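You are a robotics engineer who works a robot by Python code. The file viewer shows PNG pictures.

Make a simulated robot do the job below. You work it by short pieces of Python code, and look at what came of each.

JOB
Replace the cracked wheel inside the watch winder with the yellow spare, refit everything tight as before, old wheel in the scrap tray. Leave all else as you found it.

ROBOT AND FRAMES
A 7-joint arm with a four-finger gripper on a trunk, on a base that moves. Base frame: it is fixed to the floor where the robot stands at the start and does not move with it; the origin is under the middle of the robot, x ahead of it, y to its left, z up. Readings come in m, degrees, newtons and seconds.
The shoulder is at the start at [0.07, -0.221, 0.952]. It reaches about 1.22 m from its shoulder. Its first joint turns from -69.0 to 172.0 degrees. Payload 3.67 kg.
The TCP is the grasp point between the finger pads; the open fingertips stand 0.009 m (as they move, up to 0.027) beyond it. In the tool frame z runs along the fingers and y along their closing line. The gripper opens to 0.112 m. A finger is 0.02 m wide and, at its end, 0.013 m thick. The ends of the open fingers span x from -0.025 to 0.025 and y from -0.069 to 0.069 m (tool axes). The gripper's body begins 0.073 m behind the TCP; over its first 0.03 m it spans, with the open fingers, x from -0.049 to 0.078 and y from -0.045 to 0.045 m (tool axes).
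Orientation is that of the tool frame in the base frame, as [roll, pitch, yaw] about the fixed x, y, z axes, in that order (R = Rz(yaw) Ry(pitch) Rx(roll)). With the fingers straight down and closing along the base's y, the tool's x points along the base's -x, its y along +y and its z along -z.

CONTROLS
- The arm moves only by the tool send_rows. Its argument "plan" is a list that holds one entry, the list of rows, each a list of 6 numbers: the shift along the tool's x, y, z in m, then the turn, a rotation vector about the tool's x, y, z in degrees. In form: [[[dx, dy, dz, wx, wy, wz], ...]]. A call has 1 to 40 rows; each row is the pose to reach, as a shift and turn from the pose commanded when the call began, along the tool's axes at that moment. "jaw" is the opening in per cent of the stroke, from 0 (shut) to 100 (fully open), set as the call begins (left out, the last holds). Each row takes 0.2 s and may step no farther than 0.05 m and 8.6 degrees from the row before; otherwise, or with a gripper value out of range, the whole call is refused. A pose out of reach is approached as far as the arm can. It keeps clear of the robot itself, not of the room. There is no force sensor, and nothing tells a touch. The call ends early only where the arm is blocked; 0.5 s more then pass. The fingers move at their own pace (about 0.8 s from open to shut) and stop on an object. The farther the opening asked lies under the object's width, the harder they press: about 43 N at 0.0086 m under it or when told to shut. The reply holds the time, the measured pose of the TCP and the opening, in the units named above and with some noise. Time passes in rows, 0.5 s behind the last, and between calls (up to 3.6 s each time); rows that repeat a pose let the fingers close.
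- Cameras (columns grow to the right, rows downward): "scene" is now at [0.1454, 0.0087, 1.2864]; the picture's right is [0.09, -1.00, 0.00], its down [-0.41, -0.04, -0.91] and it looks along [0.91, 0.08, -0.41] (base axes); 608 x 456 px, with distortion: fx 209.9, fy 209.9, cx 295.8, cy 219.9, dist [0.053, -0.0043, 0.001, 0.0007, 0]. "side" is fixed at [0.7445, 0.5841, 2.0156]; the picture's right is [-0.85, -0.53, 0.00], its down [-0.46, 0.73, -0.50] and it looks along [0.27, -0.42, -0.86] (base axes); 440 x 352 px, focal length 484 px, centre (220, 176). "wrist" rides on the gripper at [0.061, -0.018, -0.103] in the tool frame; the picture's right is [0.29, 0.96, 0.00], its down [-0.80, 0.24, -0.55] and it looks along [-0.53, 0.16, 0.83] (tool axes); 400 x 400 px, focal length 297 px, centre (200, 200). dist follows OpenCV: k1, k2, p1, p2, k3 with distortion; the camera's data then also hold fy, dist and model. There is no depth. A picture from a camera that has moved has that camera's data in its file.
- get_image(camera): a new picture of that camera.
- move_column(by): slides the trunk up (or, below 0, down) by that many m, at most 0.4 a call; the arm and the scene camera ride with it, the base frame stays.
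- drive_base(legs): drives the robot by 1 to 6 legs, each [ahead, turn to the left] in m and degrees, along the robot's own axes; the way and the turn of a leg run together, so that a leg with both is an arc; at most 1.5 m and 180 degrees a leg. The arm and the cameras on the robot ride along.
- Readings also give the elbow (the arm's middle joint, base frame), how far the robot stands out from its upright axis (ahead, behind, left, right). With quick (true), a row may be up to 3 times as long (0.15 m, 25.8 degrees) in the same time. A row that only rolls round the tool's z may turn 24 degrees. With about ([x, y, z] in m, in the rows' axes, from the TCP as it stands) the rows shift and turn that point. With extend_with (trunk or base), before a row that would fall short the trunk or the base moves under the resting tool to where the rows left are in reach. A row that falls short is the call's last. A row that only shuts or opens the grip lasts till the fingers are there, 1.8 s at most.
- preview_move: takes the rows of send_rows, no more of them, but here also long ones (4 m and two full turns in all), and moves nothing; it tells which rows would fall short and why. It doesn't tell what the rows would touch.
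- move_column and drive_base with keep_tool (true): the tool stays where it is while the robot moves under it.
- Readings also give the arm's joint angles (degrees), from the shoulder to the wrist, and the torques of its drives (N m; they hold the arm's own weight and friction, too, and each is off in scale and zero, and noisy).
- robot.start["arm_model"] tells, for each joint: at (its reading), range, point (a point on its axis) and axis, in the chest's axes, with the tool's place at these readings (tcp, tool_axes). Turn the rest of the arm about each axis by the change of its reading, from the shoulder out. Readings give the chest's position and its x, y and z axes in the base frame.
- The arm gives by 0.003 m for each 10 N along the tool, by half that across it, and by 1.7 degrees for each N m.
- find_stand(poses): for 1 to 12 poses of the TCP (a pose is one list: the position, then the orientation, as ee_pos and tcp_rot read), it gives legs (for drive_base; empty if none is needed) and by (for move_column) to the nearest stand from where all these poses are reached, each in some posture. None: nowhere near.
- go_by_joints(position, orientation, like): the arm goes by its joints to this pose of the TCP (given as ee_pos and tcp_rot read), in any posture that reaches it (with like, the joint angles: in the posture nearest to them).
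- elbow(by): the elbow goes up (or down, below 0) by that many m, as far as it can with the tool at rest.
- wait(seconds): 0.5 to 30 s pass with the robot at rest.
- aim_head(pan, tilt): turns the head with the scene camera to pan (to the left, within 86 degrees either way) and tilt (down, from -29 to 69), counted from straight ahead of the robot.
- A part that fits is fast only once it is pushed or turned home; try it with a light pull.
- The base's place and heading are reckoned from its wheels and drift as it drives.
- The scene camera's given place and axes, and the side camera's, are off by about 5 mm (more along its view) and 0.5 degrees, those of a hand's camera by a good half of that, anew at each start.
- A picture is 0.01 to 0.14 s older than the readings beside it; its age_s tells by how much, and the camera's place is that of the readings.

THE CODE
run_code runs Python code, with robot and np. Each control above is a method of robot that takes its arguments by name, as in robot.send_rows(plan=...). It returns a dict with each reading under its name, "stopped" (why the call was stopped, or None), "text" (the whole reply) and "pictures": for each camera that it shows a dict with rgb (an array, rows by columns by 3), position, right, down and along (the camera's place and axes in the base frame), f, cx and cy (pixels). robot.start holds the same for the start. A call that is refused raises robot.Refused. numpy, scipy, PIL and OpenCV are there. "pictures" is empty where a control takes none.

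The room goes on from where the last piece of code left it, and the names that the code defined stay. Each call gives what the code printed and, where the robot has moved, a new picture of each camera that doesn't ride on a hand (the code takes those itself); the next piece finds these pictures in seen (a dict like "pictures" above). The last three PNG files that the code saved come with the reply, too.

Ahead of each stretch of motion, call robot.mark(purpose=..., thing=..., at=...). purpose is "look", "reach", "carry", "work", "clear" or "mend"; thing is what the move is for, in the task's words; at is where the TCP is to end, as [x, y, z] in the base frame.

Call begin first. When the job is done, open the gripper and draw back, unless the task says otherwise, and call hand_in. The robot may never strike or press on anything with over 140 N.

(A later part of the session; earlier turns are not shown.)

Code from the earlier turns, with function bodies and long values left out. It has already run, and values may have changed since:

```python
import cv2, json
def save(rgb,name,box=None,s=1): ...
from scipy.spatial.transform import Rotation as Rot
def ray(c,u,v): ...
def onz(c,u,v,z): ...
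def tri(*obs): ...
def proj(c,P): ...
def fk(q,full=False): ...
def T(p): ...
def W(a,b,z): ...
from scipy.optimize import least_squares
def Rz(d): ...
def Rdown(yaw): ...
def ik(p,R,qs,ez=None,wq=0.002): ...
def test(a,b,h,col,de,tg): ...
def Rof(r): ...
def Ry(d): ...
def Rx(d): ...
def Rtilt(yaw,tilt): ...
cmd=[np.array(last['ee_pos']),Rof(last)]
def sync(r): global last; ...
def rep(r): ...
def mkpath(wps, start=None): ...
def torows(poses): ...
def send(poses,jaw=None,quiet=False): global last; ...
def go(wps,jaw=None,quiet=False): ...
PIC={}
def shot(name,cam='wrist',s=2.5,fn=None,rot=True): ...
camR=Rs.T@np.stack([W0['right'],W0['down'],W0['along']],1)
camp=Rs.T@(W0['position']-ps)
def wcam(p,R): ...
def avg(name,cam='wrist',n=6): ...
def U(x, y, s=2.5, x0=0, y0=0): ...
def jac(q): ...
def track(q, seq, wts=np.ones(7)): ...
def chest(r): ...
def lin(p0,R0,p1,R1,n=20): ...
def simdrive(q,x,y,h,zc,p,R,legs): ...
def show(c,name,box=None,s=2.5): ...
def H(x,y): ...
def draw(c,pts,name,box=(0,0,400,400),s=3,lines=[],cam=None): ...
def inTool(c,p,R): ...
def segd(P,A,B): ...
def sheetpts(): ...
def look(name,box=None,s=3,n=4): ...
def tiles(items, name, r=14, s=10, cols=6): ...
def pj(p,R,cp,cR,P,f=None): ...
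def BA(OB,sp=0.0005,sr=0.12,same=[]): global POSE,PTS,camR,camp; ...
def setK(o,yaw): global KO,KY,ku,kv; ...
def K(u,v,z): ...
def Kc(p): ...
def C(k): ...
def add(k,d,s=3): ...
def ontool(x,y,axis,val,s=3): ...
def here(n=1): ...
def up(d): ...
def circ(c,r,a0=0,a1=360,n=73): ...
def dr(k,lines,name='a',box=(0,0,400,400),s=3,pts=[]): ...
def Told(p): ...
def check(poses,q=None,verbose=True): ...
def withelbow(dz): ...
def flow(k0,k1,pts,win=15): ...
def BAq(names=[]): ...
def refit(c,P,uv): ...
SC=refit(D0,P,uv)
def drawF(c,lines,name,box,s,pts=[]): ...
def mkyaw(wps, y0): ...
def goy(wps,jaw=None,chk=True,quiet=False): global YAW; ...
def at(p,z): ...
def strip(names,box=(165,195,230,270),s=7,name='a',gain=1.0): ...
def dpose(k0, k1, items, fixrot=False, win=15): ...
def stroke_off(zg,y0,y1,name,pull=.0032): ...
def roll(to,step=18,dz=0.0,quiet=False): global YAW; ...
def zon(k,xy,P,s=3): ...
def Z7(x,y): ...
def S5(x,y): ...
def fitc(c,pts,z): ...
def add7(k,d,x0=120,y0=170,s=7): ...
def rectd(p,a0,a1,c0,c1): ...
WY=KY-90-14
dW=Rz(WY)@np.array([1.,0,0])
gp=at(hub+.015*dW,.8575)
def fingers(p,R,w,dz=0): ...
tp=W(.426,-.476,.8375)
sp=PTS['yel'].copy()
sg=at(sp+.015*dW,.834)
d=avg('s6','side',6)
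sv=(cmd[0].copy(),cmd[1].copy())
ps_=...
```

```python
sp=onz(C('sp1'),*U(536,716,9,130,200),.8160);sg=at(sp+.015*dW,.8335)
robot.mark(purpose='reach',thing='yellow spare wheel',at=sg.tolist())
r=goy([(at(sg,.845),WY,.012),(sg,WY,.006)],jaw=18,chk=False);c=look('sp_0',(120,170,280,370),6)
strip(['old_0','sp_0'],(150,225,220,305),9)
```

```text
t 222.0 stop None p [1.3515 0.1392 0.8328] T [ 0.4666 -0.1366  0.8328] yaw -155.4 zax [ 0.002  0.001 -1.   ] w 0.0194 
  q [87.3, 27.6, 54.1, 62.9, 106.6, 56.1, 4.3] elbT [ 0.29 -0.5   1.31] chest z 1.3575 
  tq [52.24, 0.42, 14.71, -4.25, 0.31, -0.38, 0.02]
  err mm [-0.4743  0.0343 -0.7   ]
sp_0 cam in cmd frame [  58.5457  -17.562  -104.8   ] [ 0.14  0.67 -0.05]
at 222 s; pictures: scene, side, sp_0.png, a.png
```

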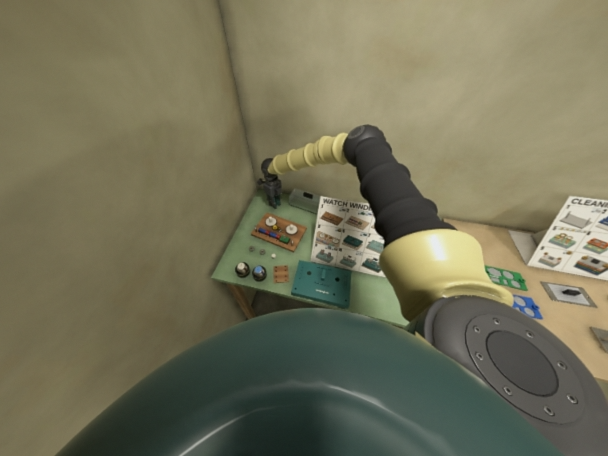

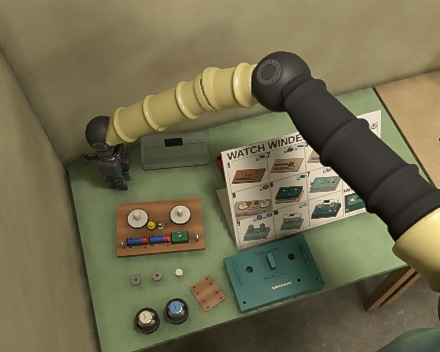

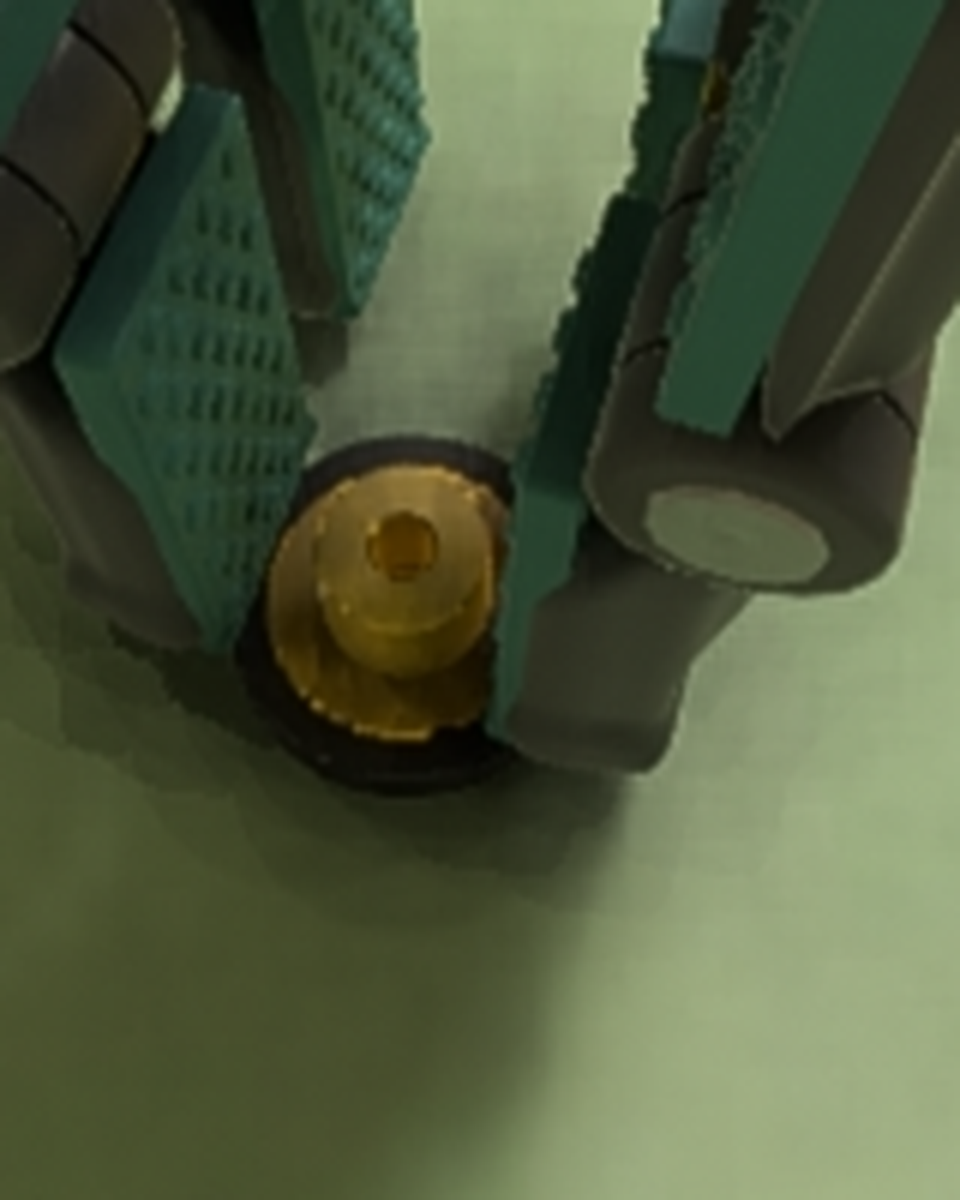

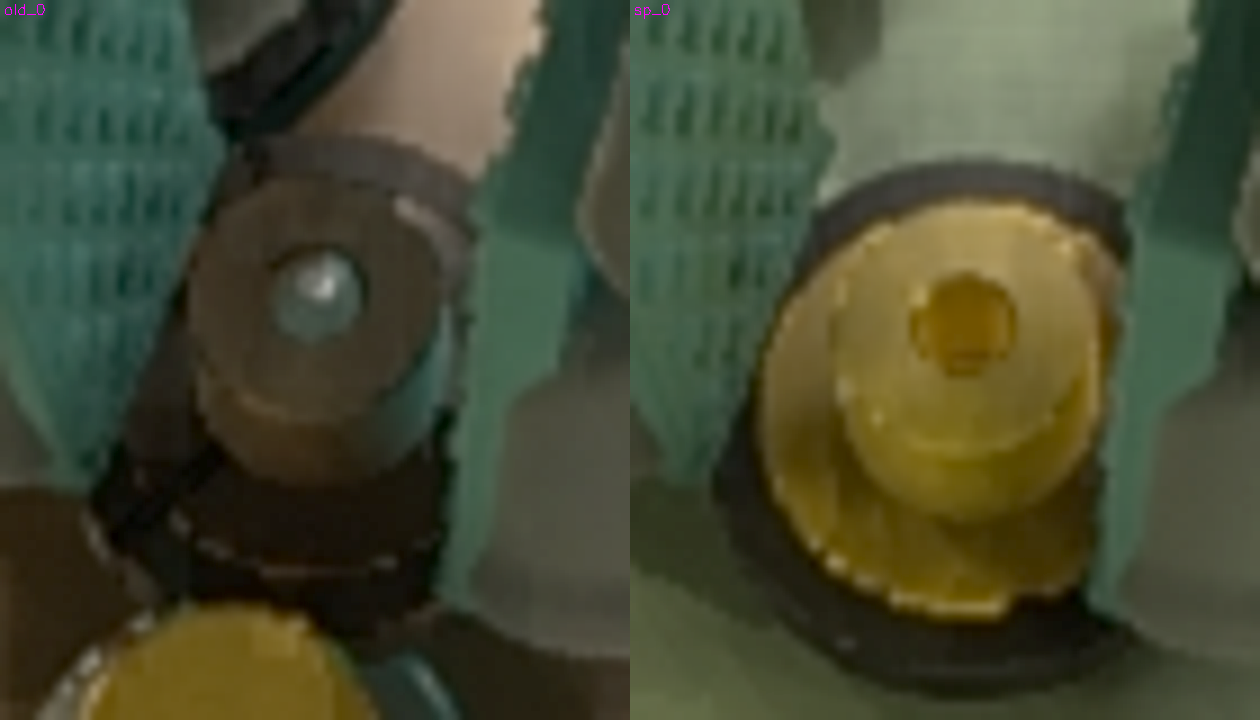

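```python
r=send(here(1),jaw=5);c=look('sp_g',(120,170,280,370),6)
robot.mark(purpose='carry',thing='yellow spare wheel',at=gp.tolist())
r=goy([(at(sg,.905),WY,.03,.03),(at(gp,.905),WY,.035,.015),(at(gp,.882),WY,.015)]);c=look('sp_h',(120,170,280,370),6)
strip(['old_u','sp_h'],(150,225,220,335),9)
```

```text
t 223.3 stop None p [1.3517 0.1395 0.8325] T [ 0.4665 -0.1362  0.8325] yaw -155.4 zax [ 0.002  0.003 -1.   ] w 0.0128 
  q [87.2, 27.6, 54.2, 62.8, 106.6, 56.1, 4.3] elbT [ 0.29 -0.5   1.31] chest z 1.3575 
  tq [52.84, 0.76, 14.26, -4.14, 0.08, -0.51, 0.1]
  err mm [-0.2743  0.3343 -1.    ]
sp_g cam in cmd frame [  58.7275  -17.4788 -104.6   ] [ 0.23  0.71 -0.05]
rows 11 q end [101.  40.  45. 103.  90.  51.  34.] margin [ 68.  51.  93.  40.  57.  56. 138.] sheet clear upper/fore/hand [0.125 0.078 0.087] elbow z min 1.32
t 226.0 stop None p [1.1403 0.1698 0.8802] T [ 0.2848 -0.2484  0.8802] yaw -155.4 zax [ 0.002  0.003 -1.   ] w 0.0128 
  q [99.4, 40.7, 45.5, 103.3, 88.5, 51.0, 33.6] elbT [ 0.3  -0.63  1.4 ] chest z 1.3621 
  tq [42.76, -1.45, 15.95, 0.9, 0.1, -0.48, -0.04]
  err mm [-2.5411 -1.007  -1.8   ]
sp_h cam in cmd frame [  57.5137  -16.6693 -104.1   ] [ 0.15  0.71 -0.05]
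at 226 s; pictures: scene, side, sp_g.png, sp_h.png, a.png
```

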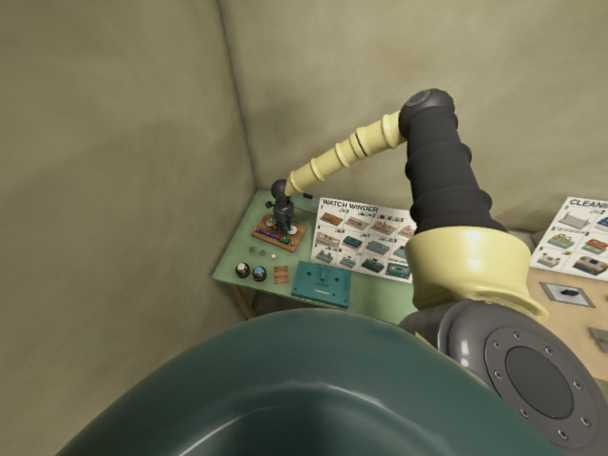

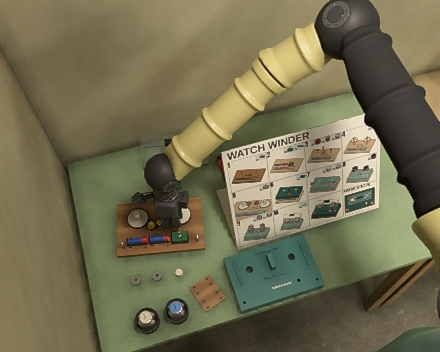

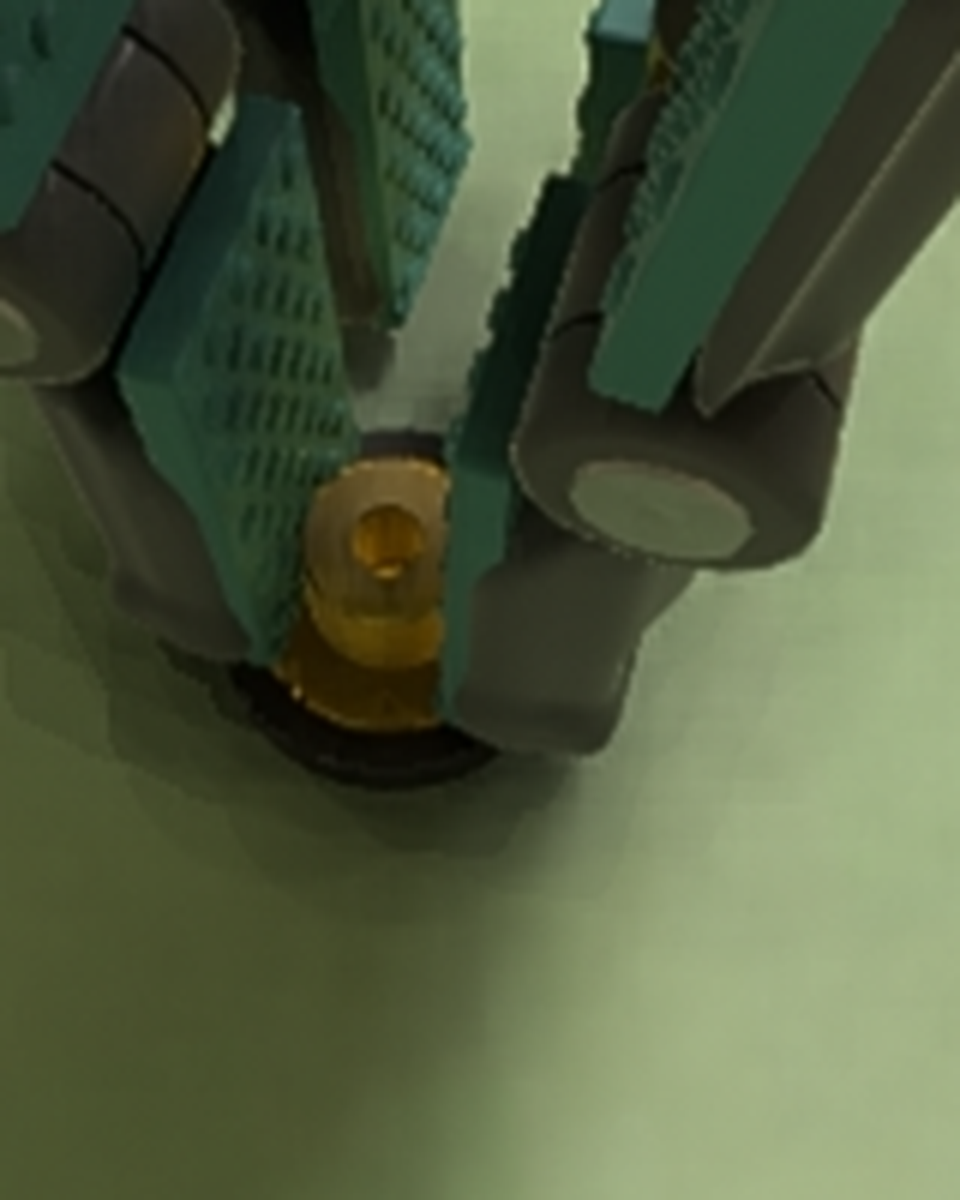

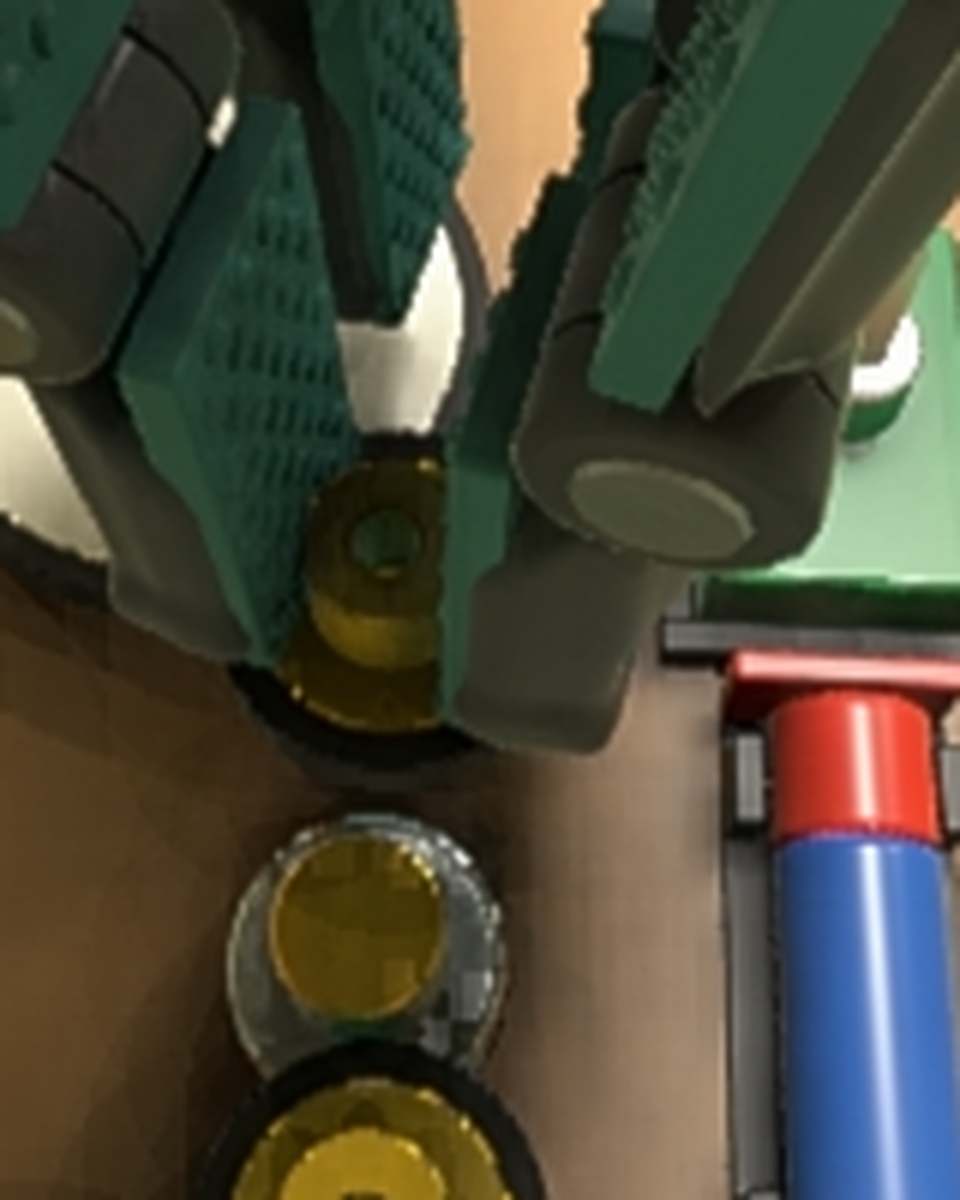

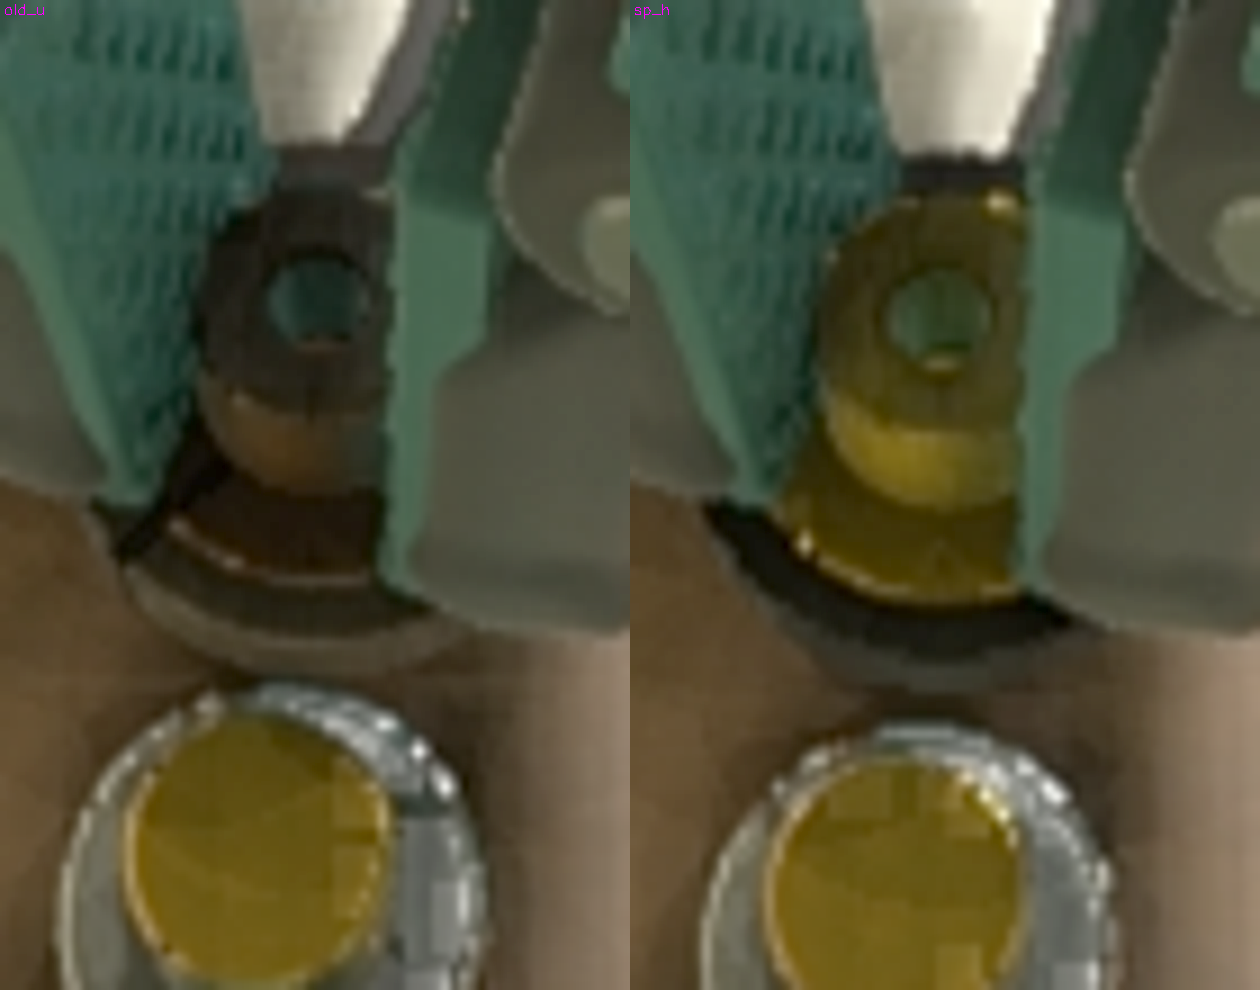

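```python
show(PIC['old_g'],'a',None,3);show(PIC['sp_h'],'b',None,3)
def register(kref,kcur,zfun,mask,guess=None,n=60,win=13,verbose=True,refpose=None):
    # pose of the hand in picture kcur against static things seen in kref (taken at its own pose)
    p0,R0=refpose or POSE.get(kref,PIC[kref]['cmd']);p1,R1=guess or PIC[kcur]['cmd']
    g=lambda k:cv2.cvtColor(np.ascontiguousarray(PIC[k]['rgb'][::-1,::-1]),cv2.COLOR_RGB2GRAY).astype(np.float32)
    def norm(a):
        a=np.log(a+6);m=cv2.GaussianBlur(a,(0,0),6);return np.clip(128+110*(a-m),0,255).astype(np.uint8)
    A,B=norm(g(kref)),norm(g(kcur));c0=wcam(p0,R0);P=[];Q=[]
    for (x,y,z) in mask:
        u,v=(x+.5)/3-.5,(y+.5)/3-.5
        X=onz(c0,399-u,399-v,z)
        sq=np.array([[u-5,v-5],[u+5,v-5],[u+5,v+5],[u-5,v+5]]);Xs=np.array([onz(c0,399-a,399-b,z) for a,b in sq])
        Hm=cv2.getPerspectiveTransform(sq.astype(np.float32),pj(p1,R1,camp,camR,Xs).astype(np.float32))
        Aw=cv2.warpPerspective(A,Hm,(400,400),flags=cv2.INTER_CUBIC);e=pj(p1,R1,camp,camR,X).astype(np.float32).reshape(1,1,2)
        q,st,er=cv2.calcOpticalFlowPyrLK(Aw,B,e,None,winSize=(win,win),maxLevel=1,criteria=(3,60,.001))
        if st[0,0]: P.append(X);Q.append(q[0,0])
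    P=np.array(P);Q=np.array(Q)
    f=lambda x:np.r_[(pj(p1+x[:3],Rot.from_rotvec(x[3:]).as_matrix()@R1,camp,camR,P)-Q).ravel()/.3,x[3:]/np.radians(.25),x[:3]/.002]
    s=least_squares(f,np.zeros(6),loss='cauchy',f_scale=1.5,x_scale=.001)
    if verbose: print(kcur,'vs',kref,'off cmd uvz mm',(np.array([s.x[:3]@ku,s.x[:3]@kv,s.x[2]])*1000).round(2),'turn',np.degrees(s.x[3:]).round(2),'res',np.linalg.norm((s.fun[:-6]*.3).reshape(-1,2),axis=1).round(1))
    return p1+s.x[:3],Rot.from_rotvec(s.x[3:]).as_matrix()@R1
```

```text
at 226 s; pictures: a.png, b.png
```

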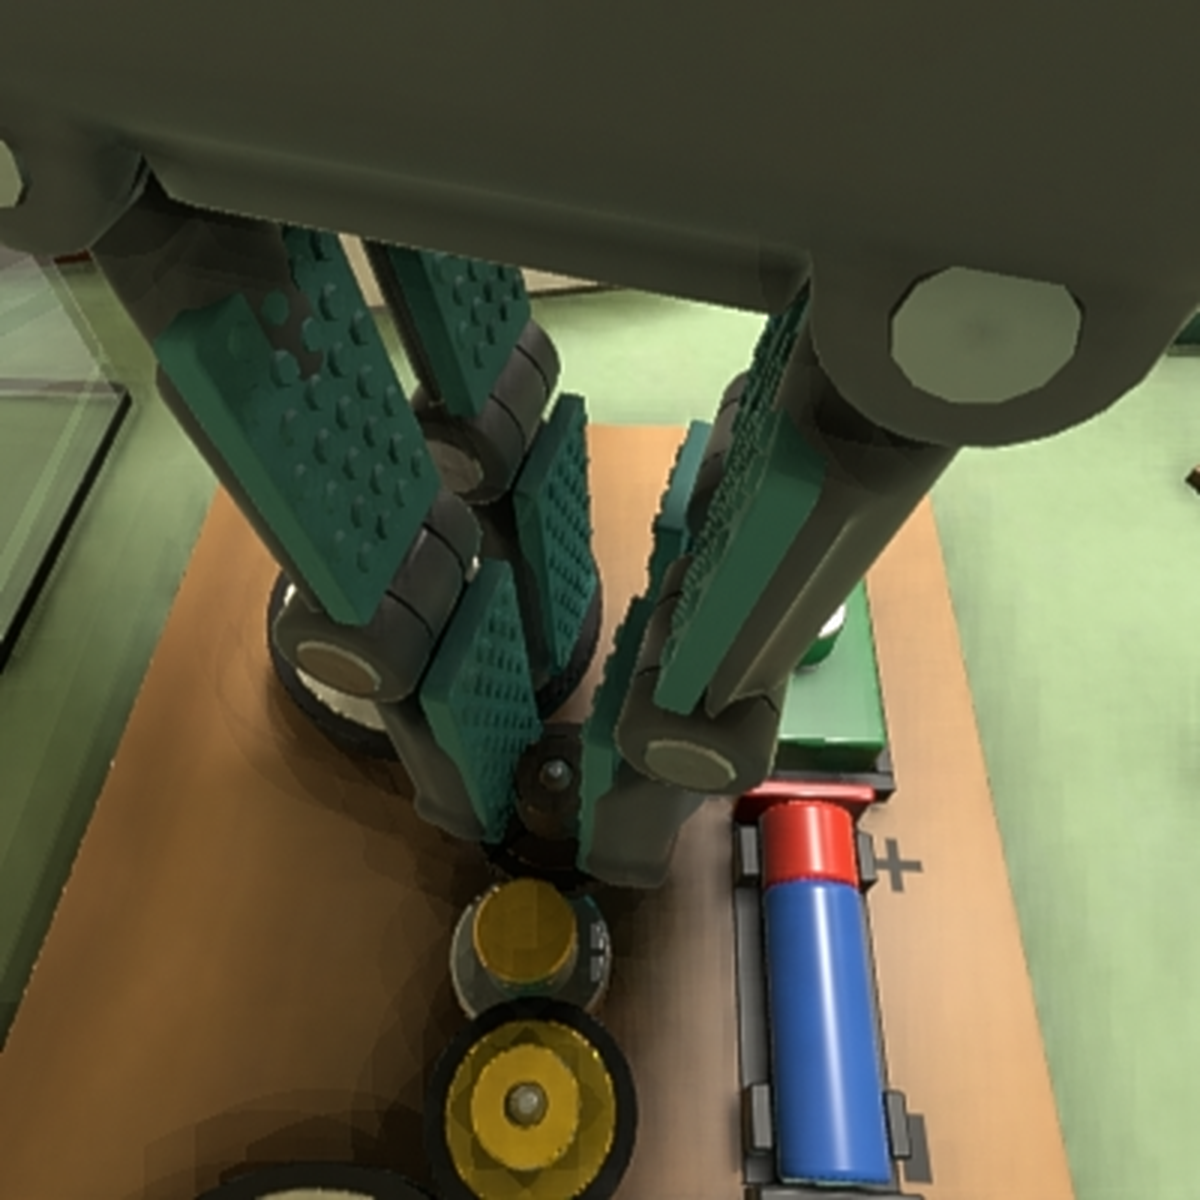

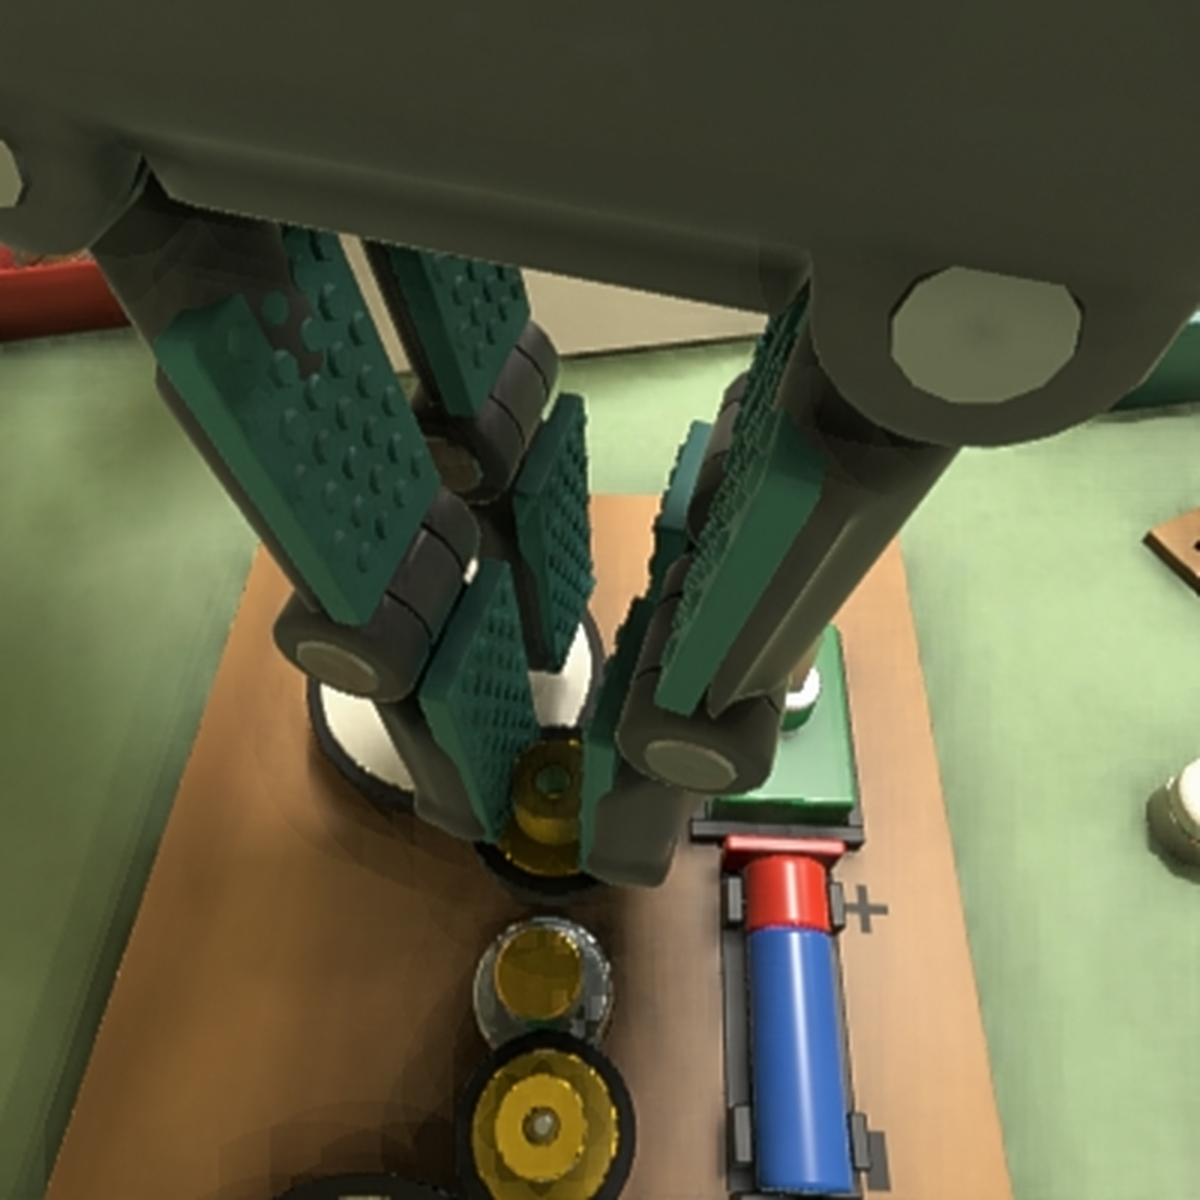

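```python
import inspect
MK=[(525,1103,0.840),(476,930,.835),(575,930,.835),(525,982,.835),(897,865,.816),(738,800,.8275),(872,795,.8275),(892,790,.821),(883,742,.829),(747,850,.822),(760,1115,.822),(897,1120,.822)]
for k in ['old_l','old_u','old_0','sp_h']:
    print(PIC[k]['cmd'][0])
    register('old_g',k,None,MK)
strip(['old_g','old_u','sp_h'],(100,150,320,400),3,'a')
```

```text
[1.1428 0.1708 0.8635]
old_l vs old_g off cmd uvz mm [-0.   -0.06 -0.67] turn [ 0.07  0.01 -0.02] res [ 0.2  0.3  1.1  0.1  0.   0.4  0.1  0.1  0.3  0.2 23.1  0.1]
[1.1428 0.1708 0.8775]
old_u vs old_g off cmd uvz mm [ 0.58  0.5  -0.94] turn [0.11 0.1  0.  ] res [0.5 1.6 6.  0.3 0.1 0.4 0.2 0.2 0.5 0.4 2.2 0.1]
[1.1428 0.1708 0.8575]
old_0 vs old_g off cmd uvz mm [-0.    0.17  0.01] turn [ 0.    0.05 -0.07] res [0.1 0.2 0.6 0.2 0.  3.3 0.2 0.1 0.3 0.3 0.5 0.1]
[1.1428 0.1708 0.882 ]
sp_h vs old_g off cmd uvz mm [ 0.92 -0.47 -0.72] turn [0.09 0.05 0.17] res [ 1.   1.7 12.4  0.4  0.1  0.3  0.2  0.2  0.5  0.4  0.2]
at 226 s; pictures: a.png
```

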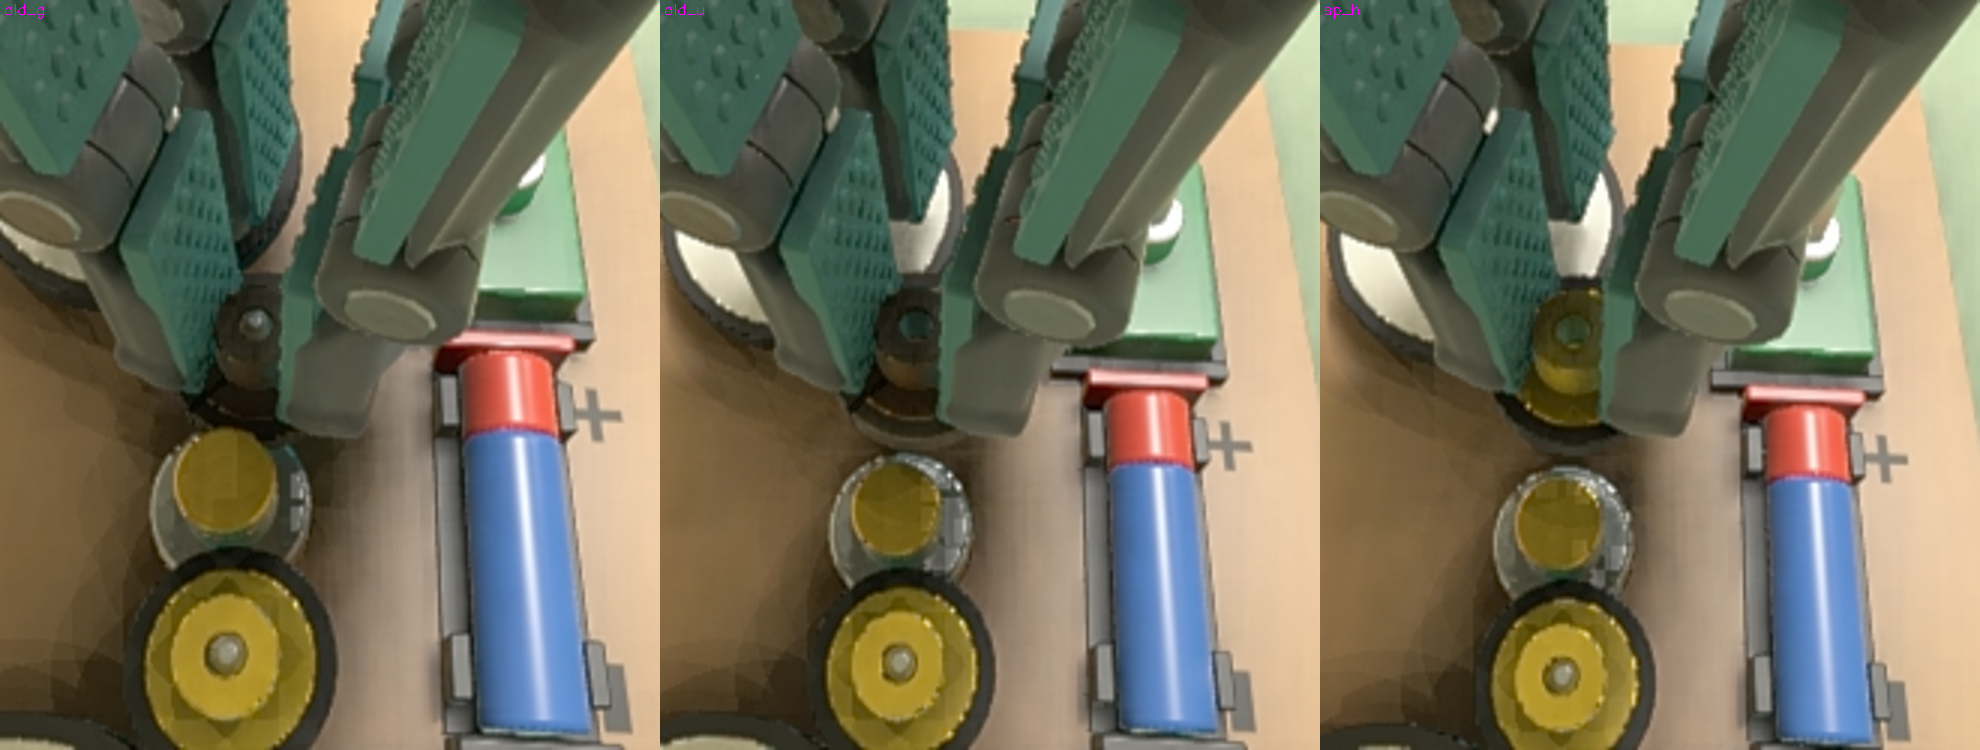

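```python
strip(['old_g','old_u','sp_g','sp_h'],(160,230,210,305),9,'a',gain=2.0)
print(ku,kv,dW@ku,dW@kv)
```

```text
[ 0.6238 -0.7816  0.    ] [0.7816 0.6238 0.    ] -0.24192189559966792 -0.9702957262759964
at 226 s; pictures: a.png
```

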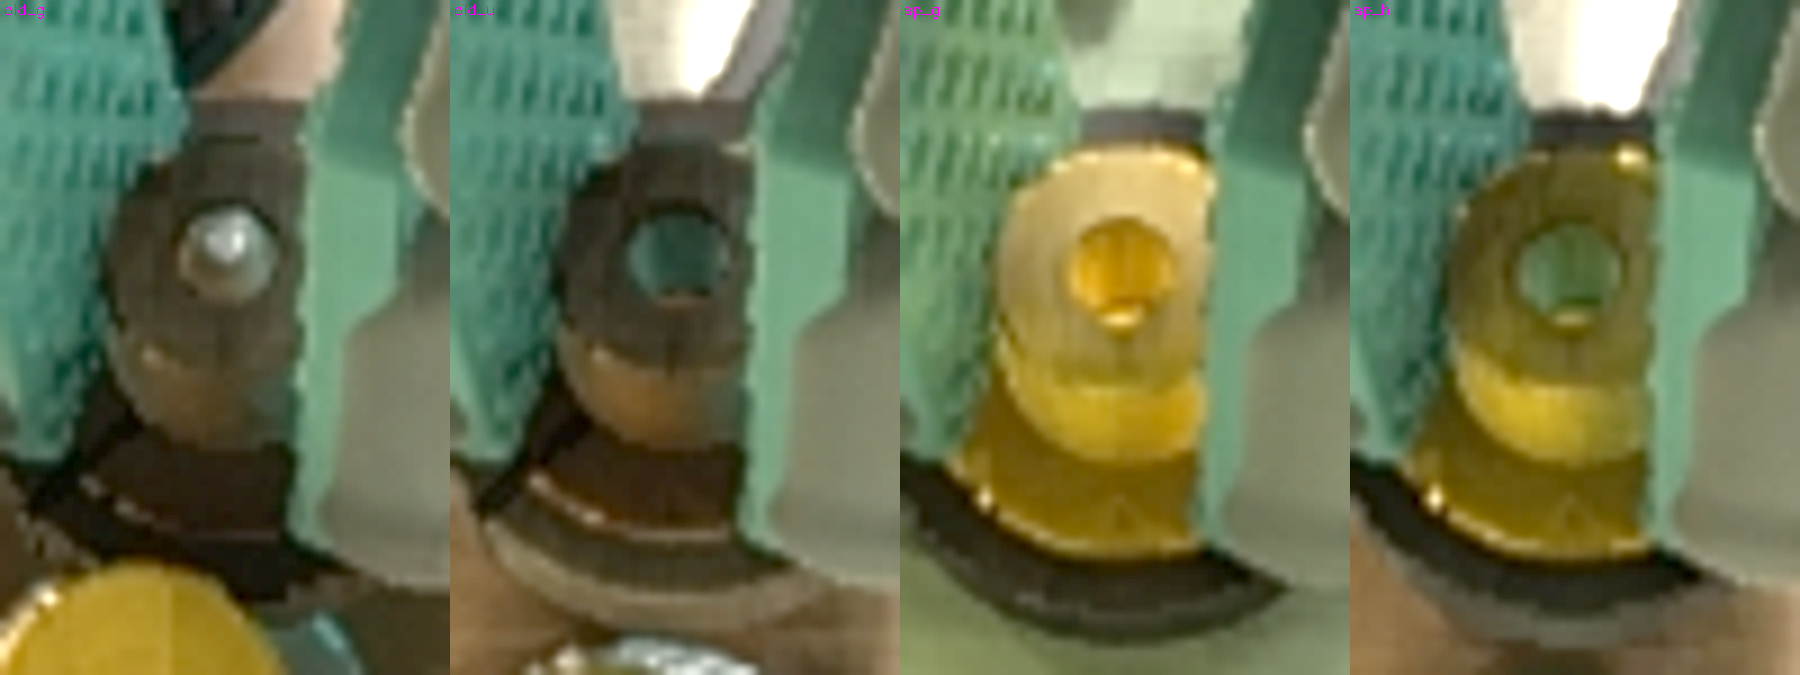

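```python
def px(x,y,x0,y0,s): return U(x,y,s,x0,y0)
p0,R0=PIC['old_g']['cmd']
pin=onz(C('old_g'),*px(228,252,160,230,9),.840)
hub_old=R0.T@(pin-p0)
c0=wcam(p0,R0);hub_sp=R0.T@(onz(c0,*px(1571-1350,269,160,230,9),.840)-p0)
print(hub_old*1000,hub_sp*1000)
p1,R1=register('old_g','sp_h',None,[m for i,m in enumerate(MK) if i!=2])
h=p1+R1@hub_sp;d=h-pin;print('hole - pin uv mm',d@ku*1000,d@kv*1000,h[2])
p2,R2=register('old_g','old_u',None,[m for i,m in enumerate(MK) if i!=2])
h2=p2+R2@hub_old;d2=h2-pin;print('old_u hole - pin uv mm',d2@ku*1000,d2@kv*1000,h2[2])
```

```text
[15.3194 -0.1584 17.5   ] [16.2475 -0.1093 17.5   ]
sp_h vs old_g off cmd uvz mm [ 0.95 -0.45 -0.7 ] turn [0.1  0.06 0.18] res [1.  1.7 0.4 0.1 0.3 0.2 0.2 0.5 0.4 0.2]
hole - pin uv mm 1.1358705099912052 0.4515494075123148 0.8637995439178056
old_u vs old_g off cmd uvz mm [ 0.61  0.49 -0.91] turn [ 0.14  0.1  -0.01] res [0.4 1.6 0.3 0.1 0.4 0.3 0.2 0.5 0.4 2.2 0.1]
old_u hole - pin uv mm 0.5609569426408513 0.4927563518748448 0.8590863889340135
at 226 s; pictures: none, as the robot has not moved
```

```python
gs=gp-0.0009*ku-0.0003*kv
robot.mark(purpose='carry',thing='yellow spare wheel',at=list(map(float,at(gs,.8575))))
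go([(at(gs,.877),Rdown(WY),.004)])
look('sp_1')
p1,R1=register('old_g','sp_1',None,[m for i,m in enumerate(MK) if i!=2])
h=p1+R1@hub_sp;d=h-pin;print('hole - pin uv mm',d@ku*1000,d@kv*1000,h[2])
strip(['old_g','old_u','sp_1'],(100,150,320,400),3,'sp_1')
```

```text
t 226.7 stop None p [1.1406 0.1695 0.8747] T [ 0.2853 -0.2485  0.8747] yaw -155.4 zax [ 0.002  0.003 -1.   ] w 0.0128 
  q [99.0, 40.4, 45.4, 103.0, 88.2, 50.7, 33.9] elbT [ 0.3  -0.62  1.4 ] chest z 1.362 
  tq [42.66, -1.72, 14.98, 0.07, 0.2, -0.46, -0.06]
  err mm [-1.4452 -1.8233 -2.3   ]
sp_1 cam in cmd frame [  57.2983  -17.4098 -102.6   ] [ 0.21  0.57 -0.05]
sp_1 vs old_g off cmd uvz mm [ 0.57 -0.13 -1.58] turn [ 0.15 -0.04  0.07] res [0.5 0.8 0.1 0.1 0.2 0.2 0.1 0.6 0.2 0.4]
hole - pin uv mm -0.09943277741352224 0.49839685212560936 0.8579480953497213
at 227 s; pictures: scene, side, sp_1.png
```

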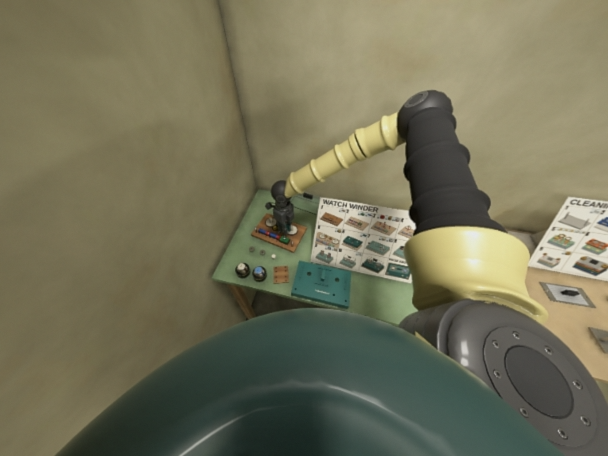

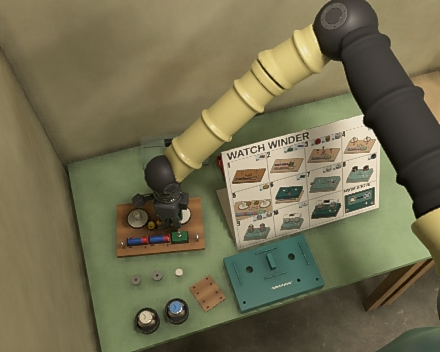

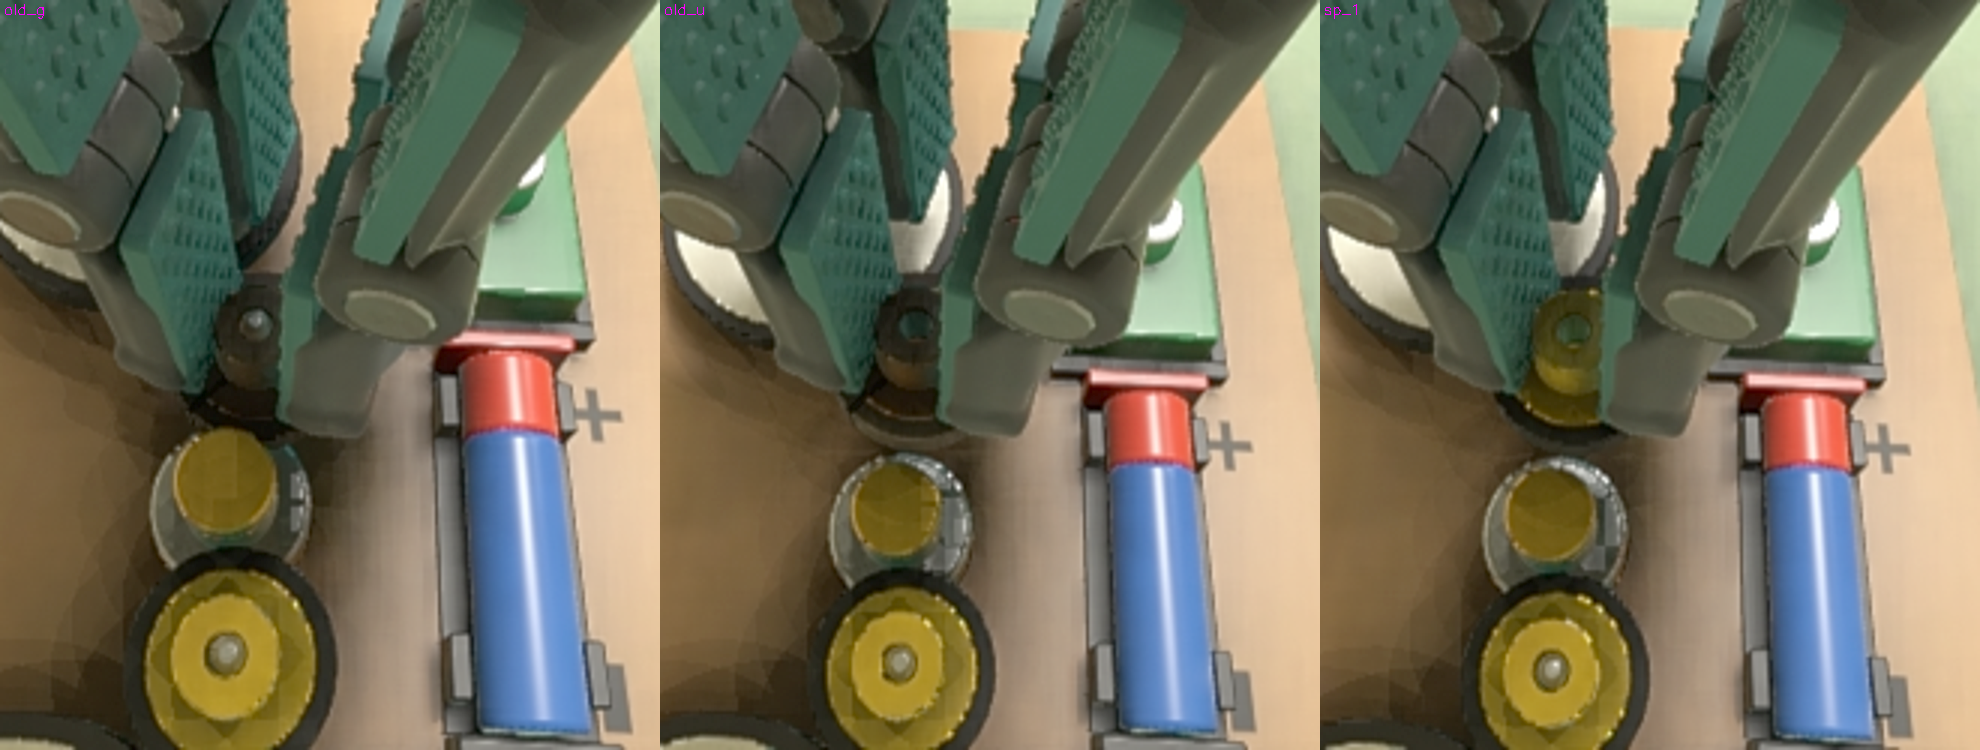

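```python
gs=gs-0.0002*kv
robot.mark(purpose='work',thing='yellow spare wheel',at=list(map(float,at(gs,.8565))))
go([(at(gs,.868),Rdown(WY),.002)])
look('sp_2')
p1,R1=register('old_g','sp_2',None,[m for i,m in enumerate(MK) if i!=2])
h=p1+R1@hub_sp;d=h-pin;print('hole - pin uv mm',d@ku*1000,d@kv*1000,h[2])
strip(['old_g','sp_1','sp_2'],(140,200,240,340),6,'sp_2',gain=1.6)
```

```text
t 228.2 stop None p [1.14   0.1698 0.8667] T [ 0.2846 -0.2486  0.8667] yaw -155.4 zax [ 0.002  0.001 -1.   ] w 0.0128 
  q [98.3, 40.0, 45.3, 102.4, 87.9, 50.2, 34.0] elbT [ 0.3  -0.62  1.4 ] chest z 1.362 
  tq [41.95, -3.82, 16.7, 0.31, 0.22, -1.03, 0.0]
  err mm [-1.8889 -1.3985 -1.3   ]
sp_2 cam in cmd frame [  56.9852  -16.5905 -102.    ] [0.18 0.59 0.05]
sp_2 vs old_g off cmd uvz mm [ 0.79 -0.21 -1.29] turn [ 0.17  0.01 -0.04] res [0.5 0.8 0.1 0.1 0.3 0.1 0.1 0.2 1.1 0.9 0.3]
hole - pin uv mm 0.1338686909768326 0.21060846098662467 0.8492297221184404
at 228 s; pictures: scene, side, sp_2.png
```

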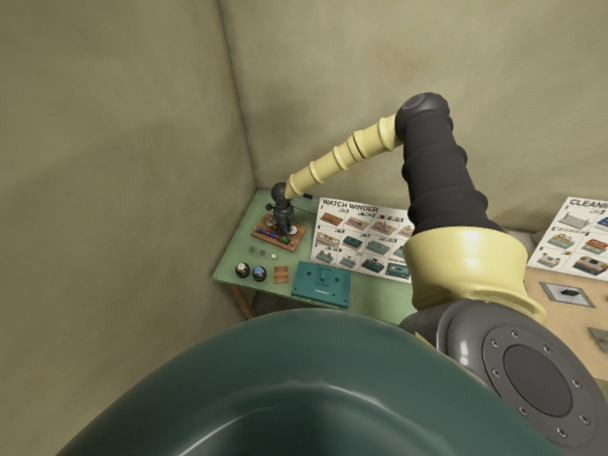

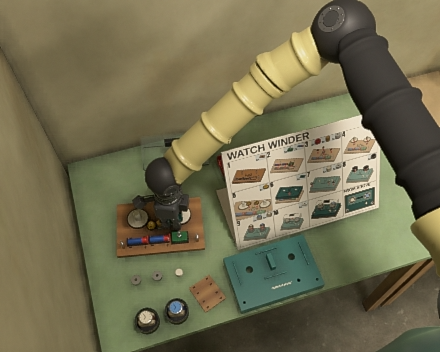

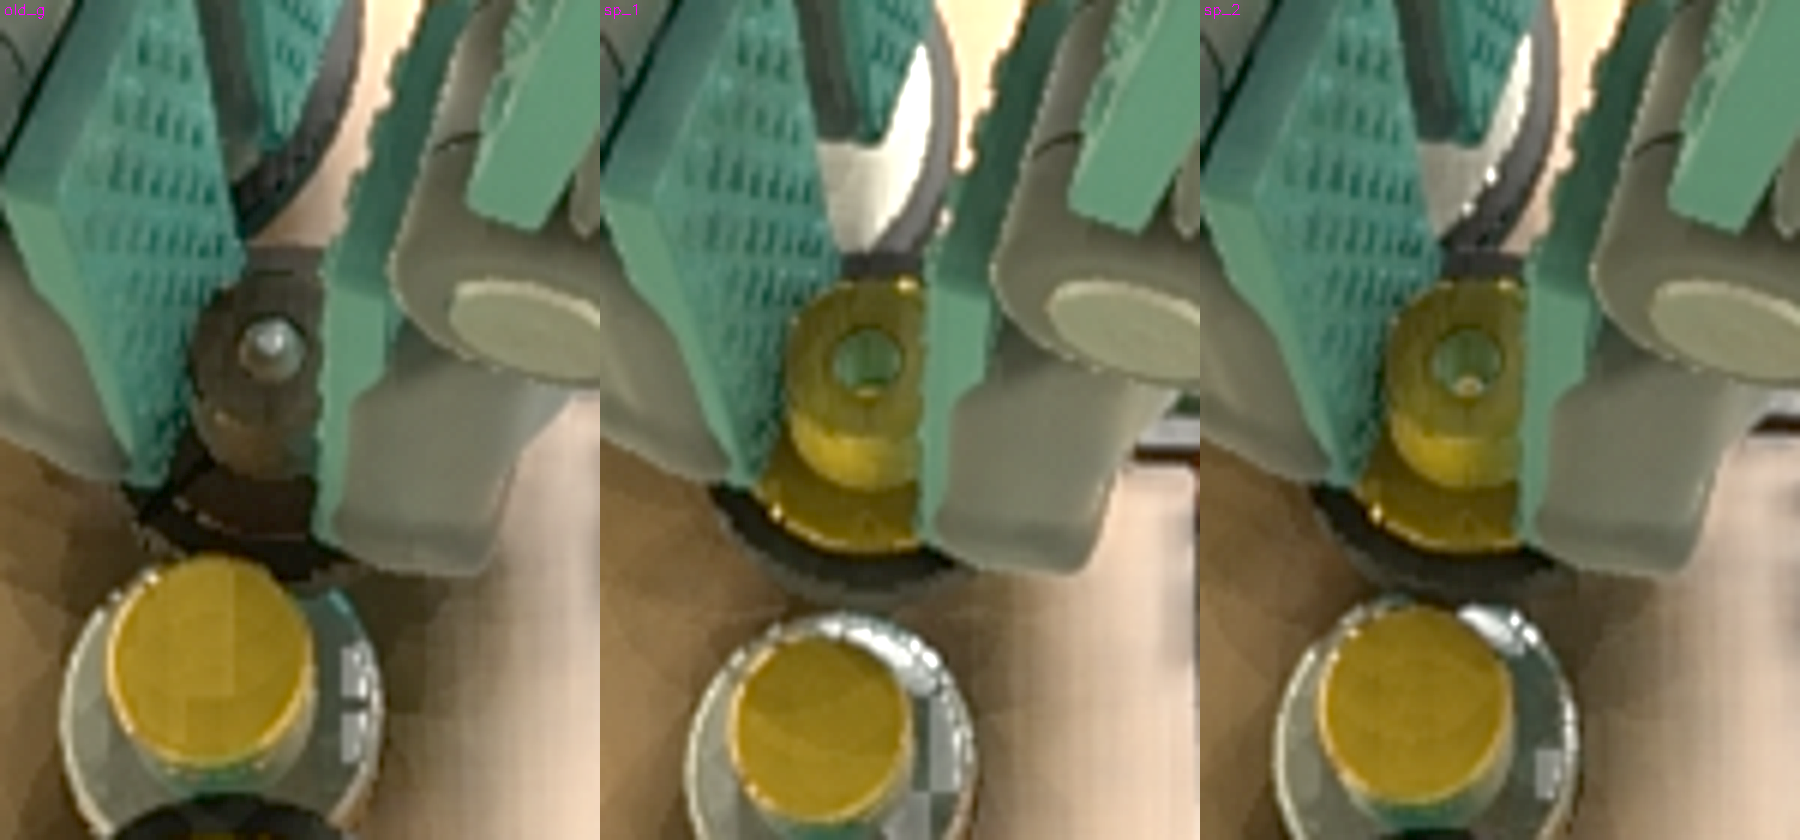

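```python
go([(at(gs,.8555),Rdown(WY),.0025)])
look('sp_3')
p1,R1=register('old_g','sp_3',None,[m for i,m in enumerate(MK) if i!=2])
h=p1+R1@hub_sp;d=h-pin;print('hole - pin uv mm',d@ku*1000,d@kv*1000,h[2])
strip(['old_g','sp_2','sp_3'],(140,200,240,340),6,'sp_3',gain=1.6)
```

```text
t 229.6 stop None p [1.1409 0.1703 0.8556] T [ 0.285  -0.2476  0.8556] yaw -155.4 zax [ 0.002  0.003 -1.   ] w 0.0128 
  q [97.4, 39.7, 45.1, 101.8, 87.4, 49.5, 34.1] elbT [ 0.3  -0.62  1.39] chest z 1.3622 
  tq [39.84, -4.09, 15.09, -0.45, 0.04, -1.24, -0.04]
  err mm [-0.9889 -0.8985  0.1   ]
sp_3 cam in cmd frame [  57.5231  -16.5643 -105.5   ] [ 0.13  0.7  -0.02]
sp_3 vs old_g off cmd uvz mm [ 0.7  -0.37  1.45] turn [ 0.09 -0.11 -0.09] res [0.2 0.2 0.3 0.  0.1 0.  0.1 0.1 1.5 2.9 0.2]
hole - pin uv mm 0.0938514355296551 0.055355063863019485 0.8394868900218074
at 230 s; pictures: scene, side, sp_3.png
```

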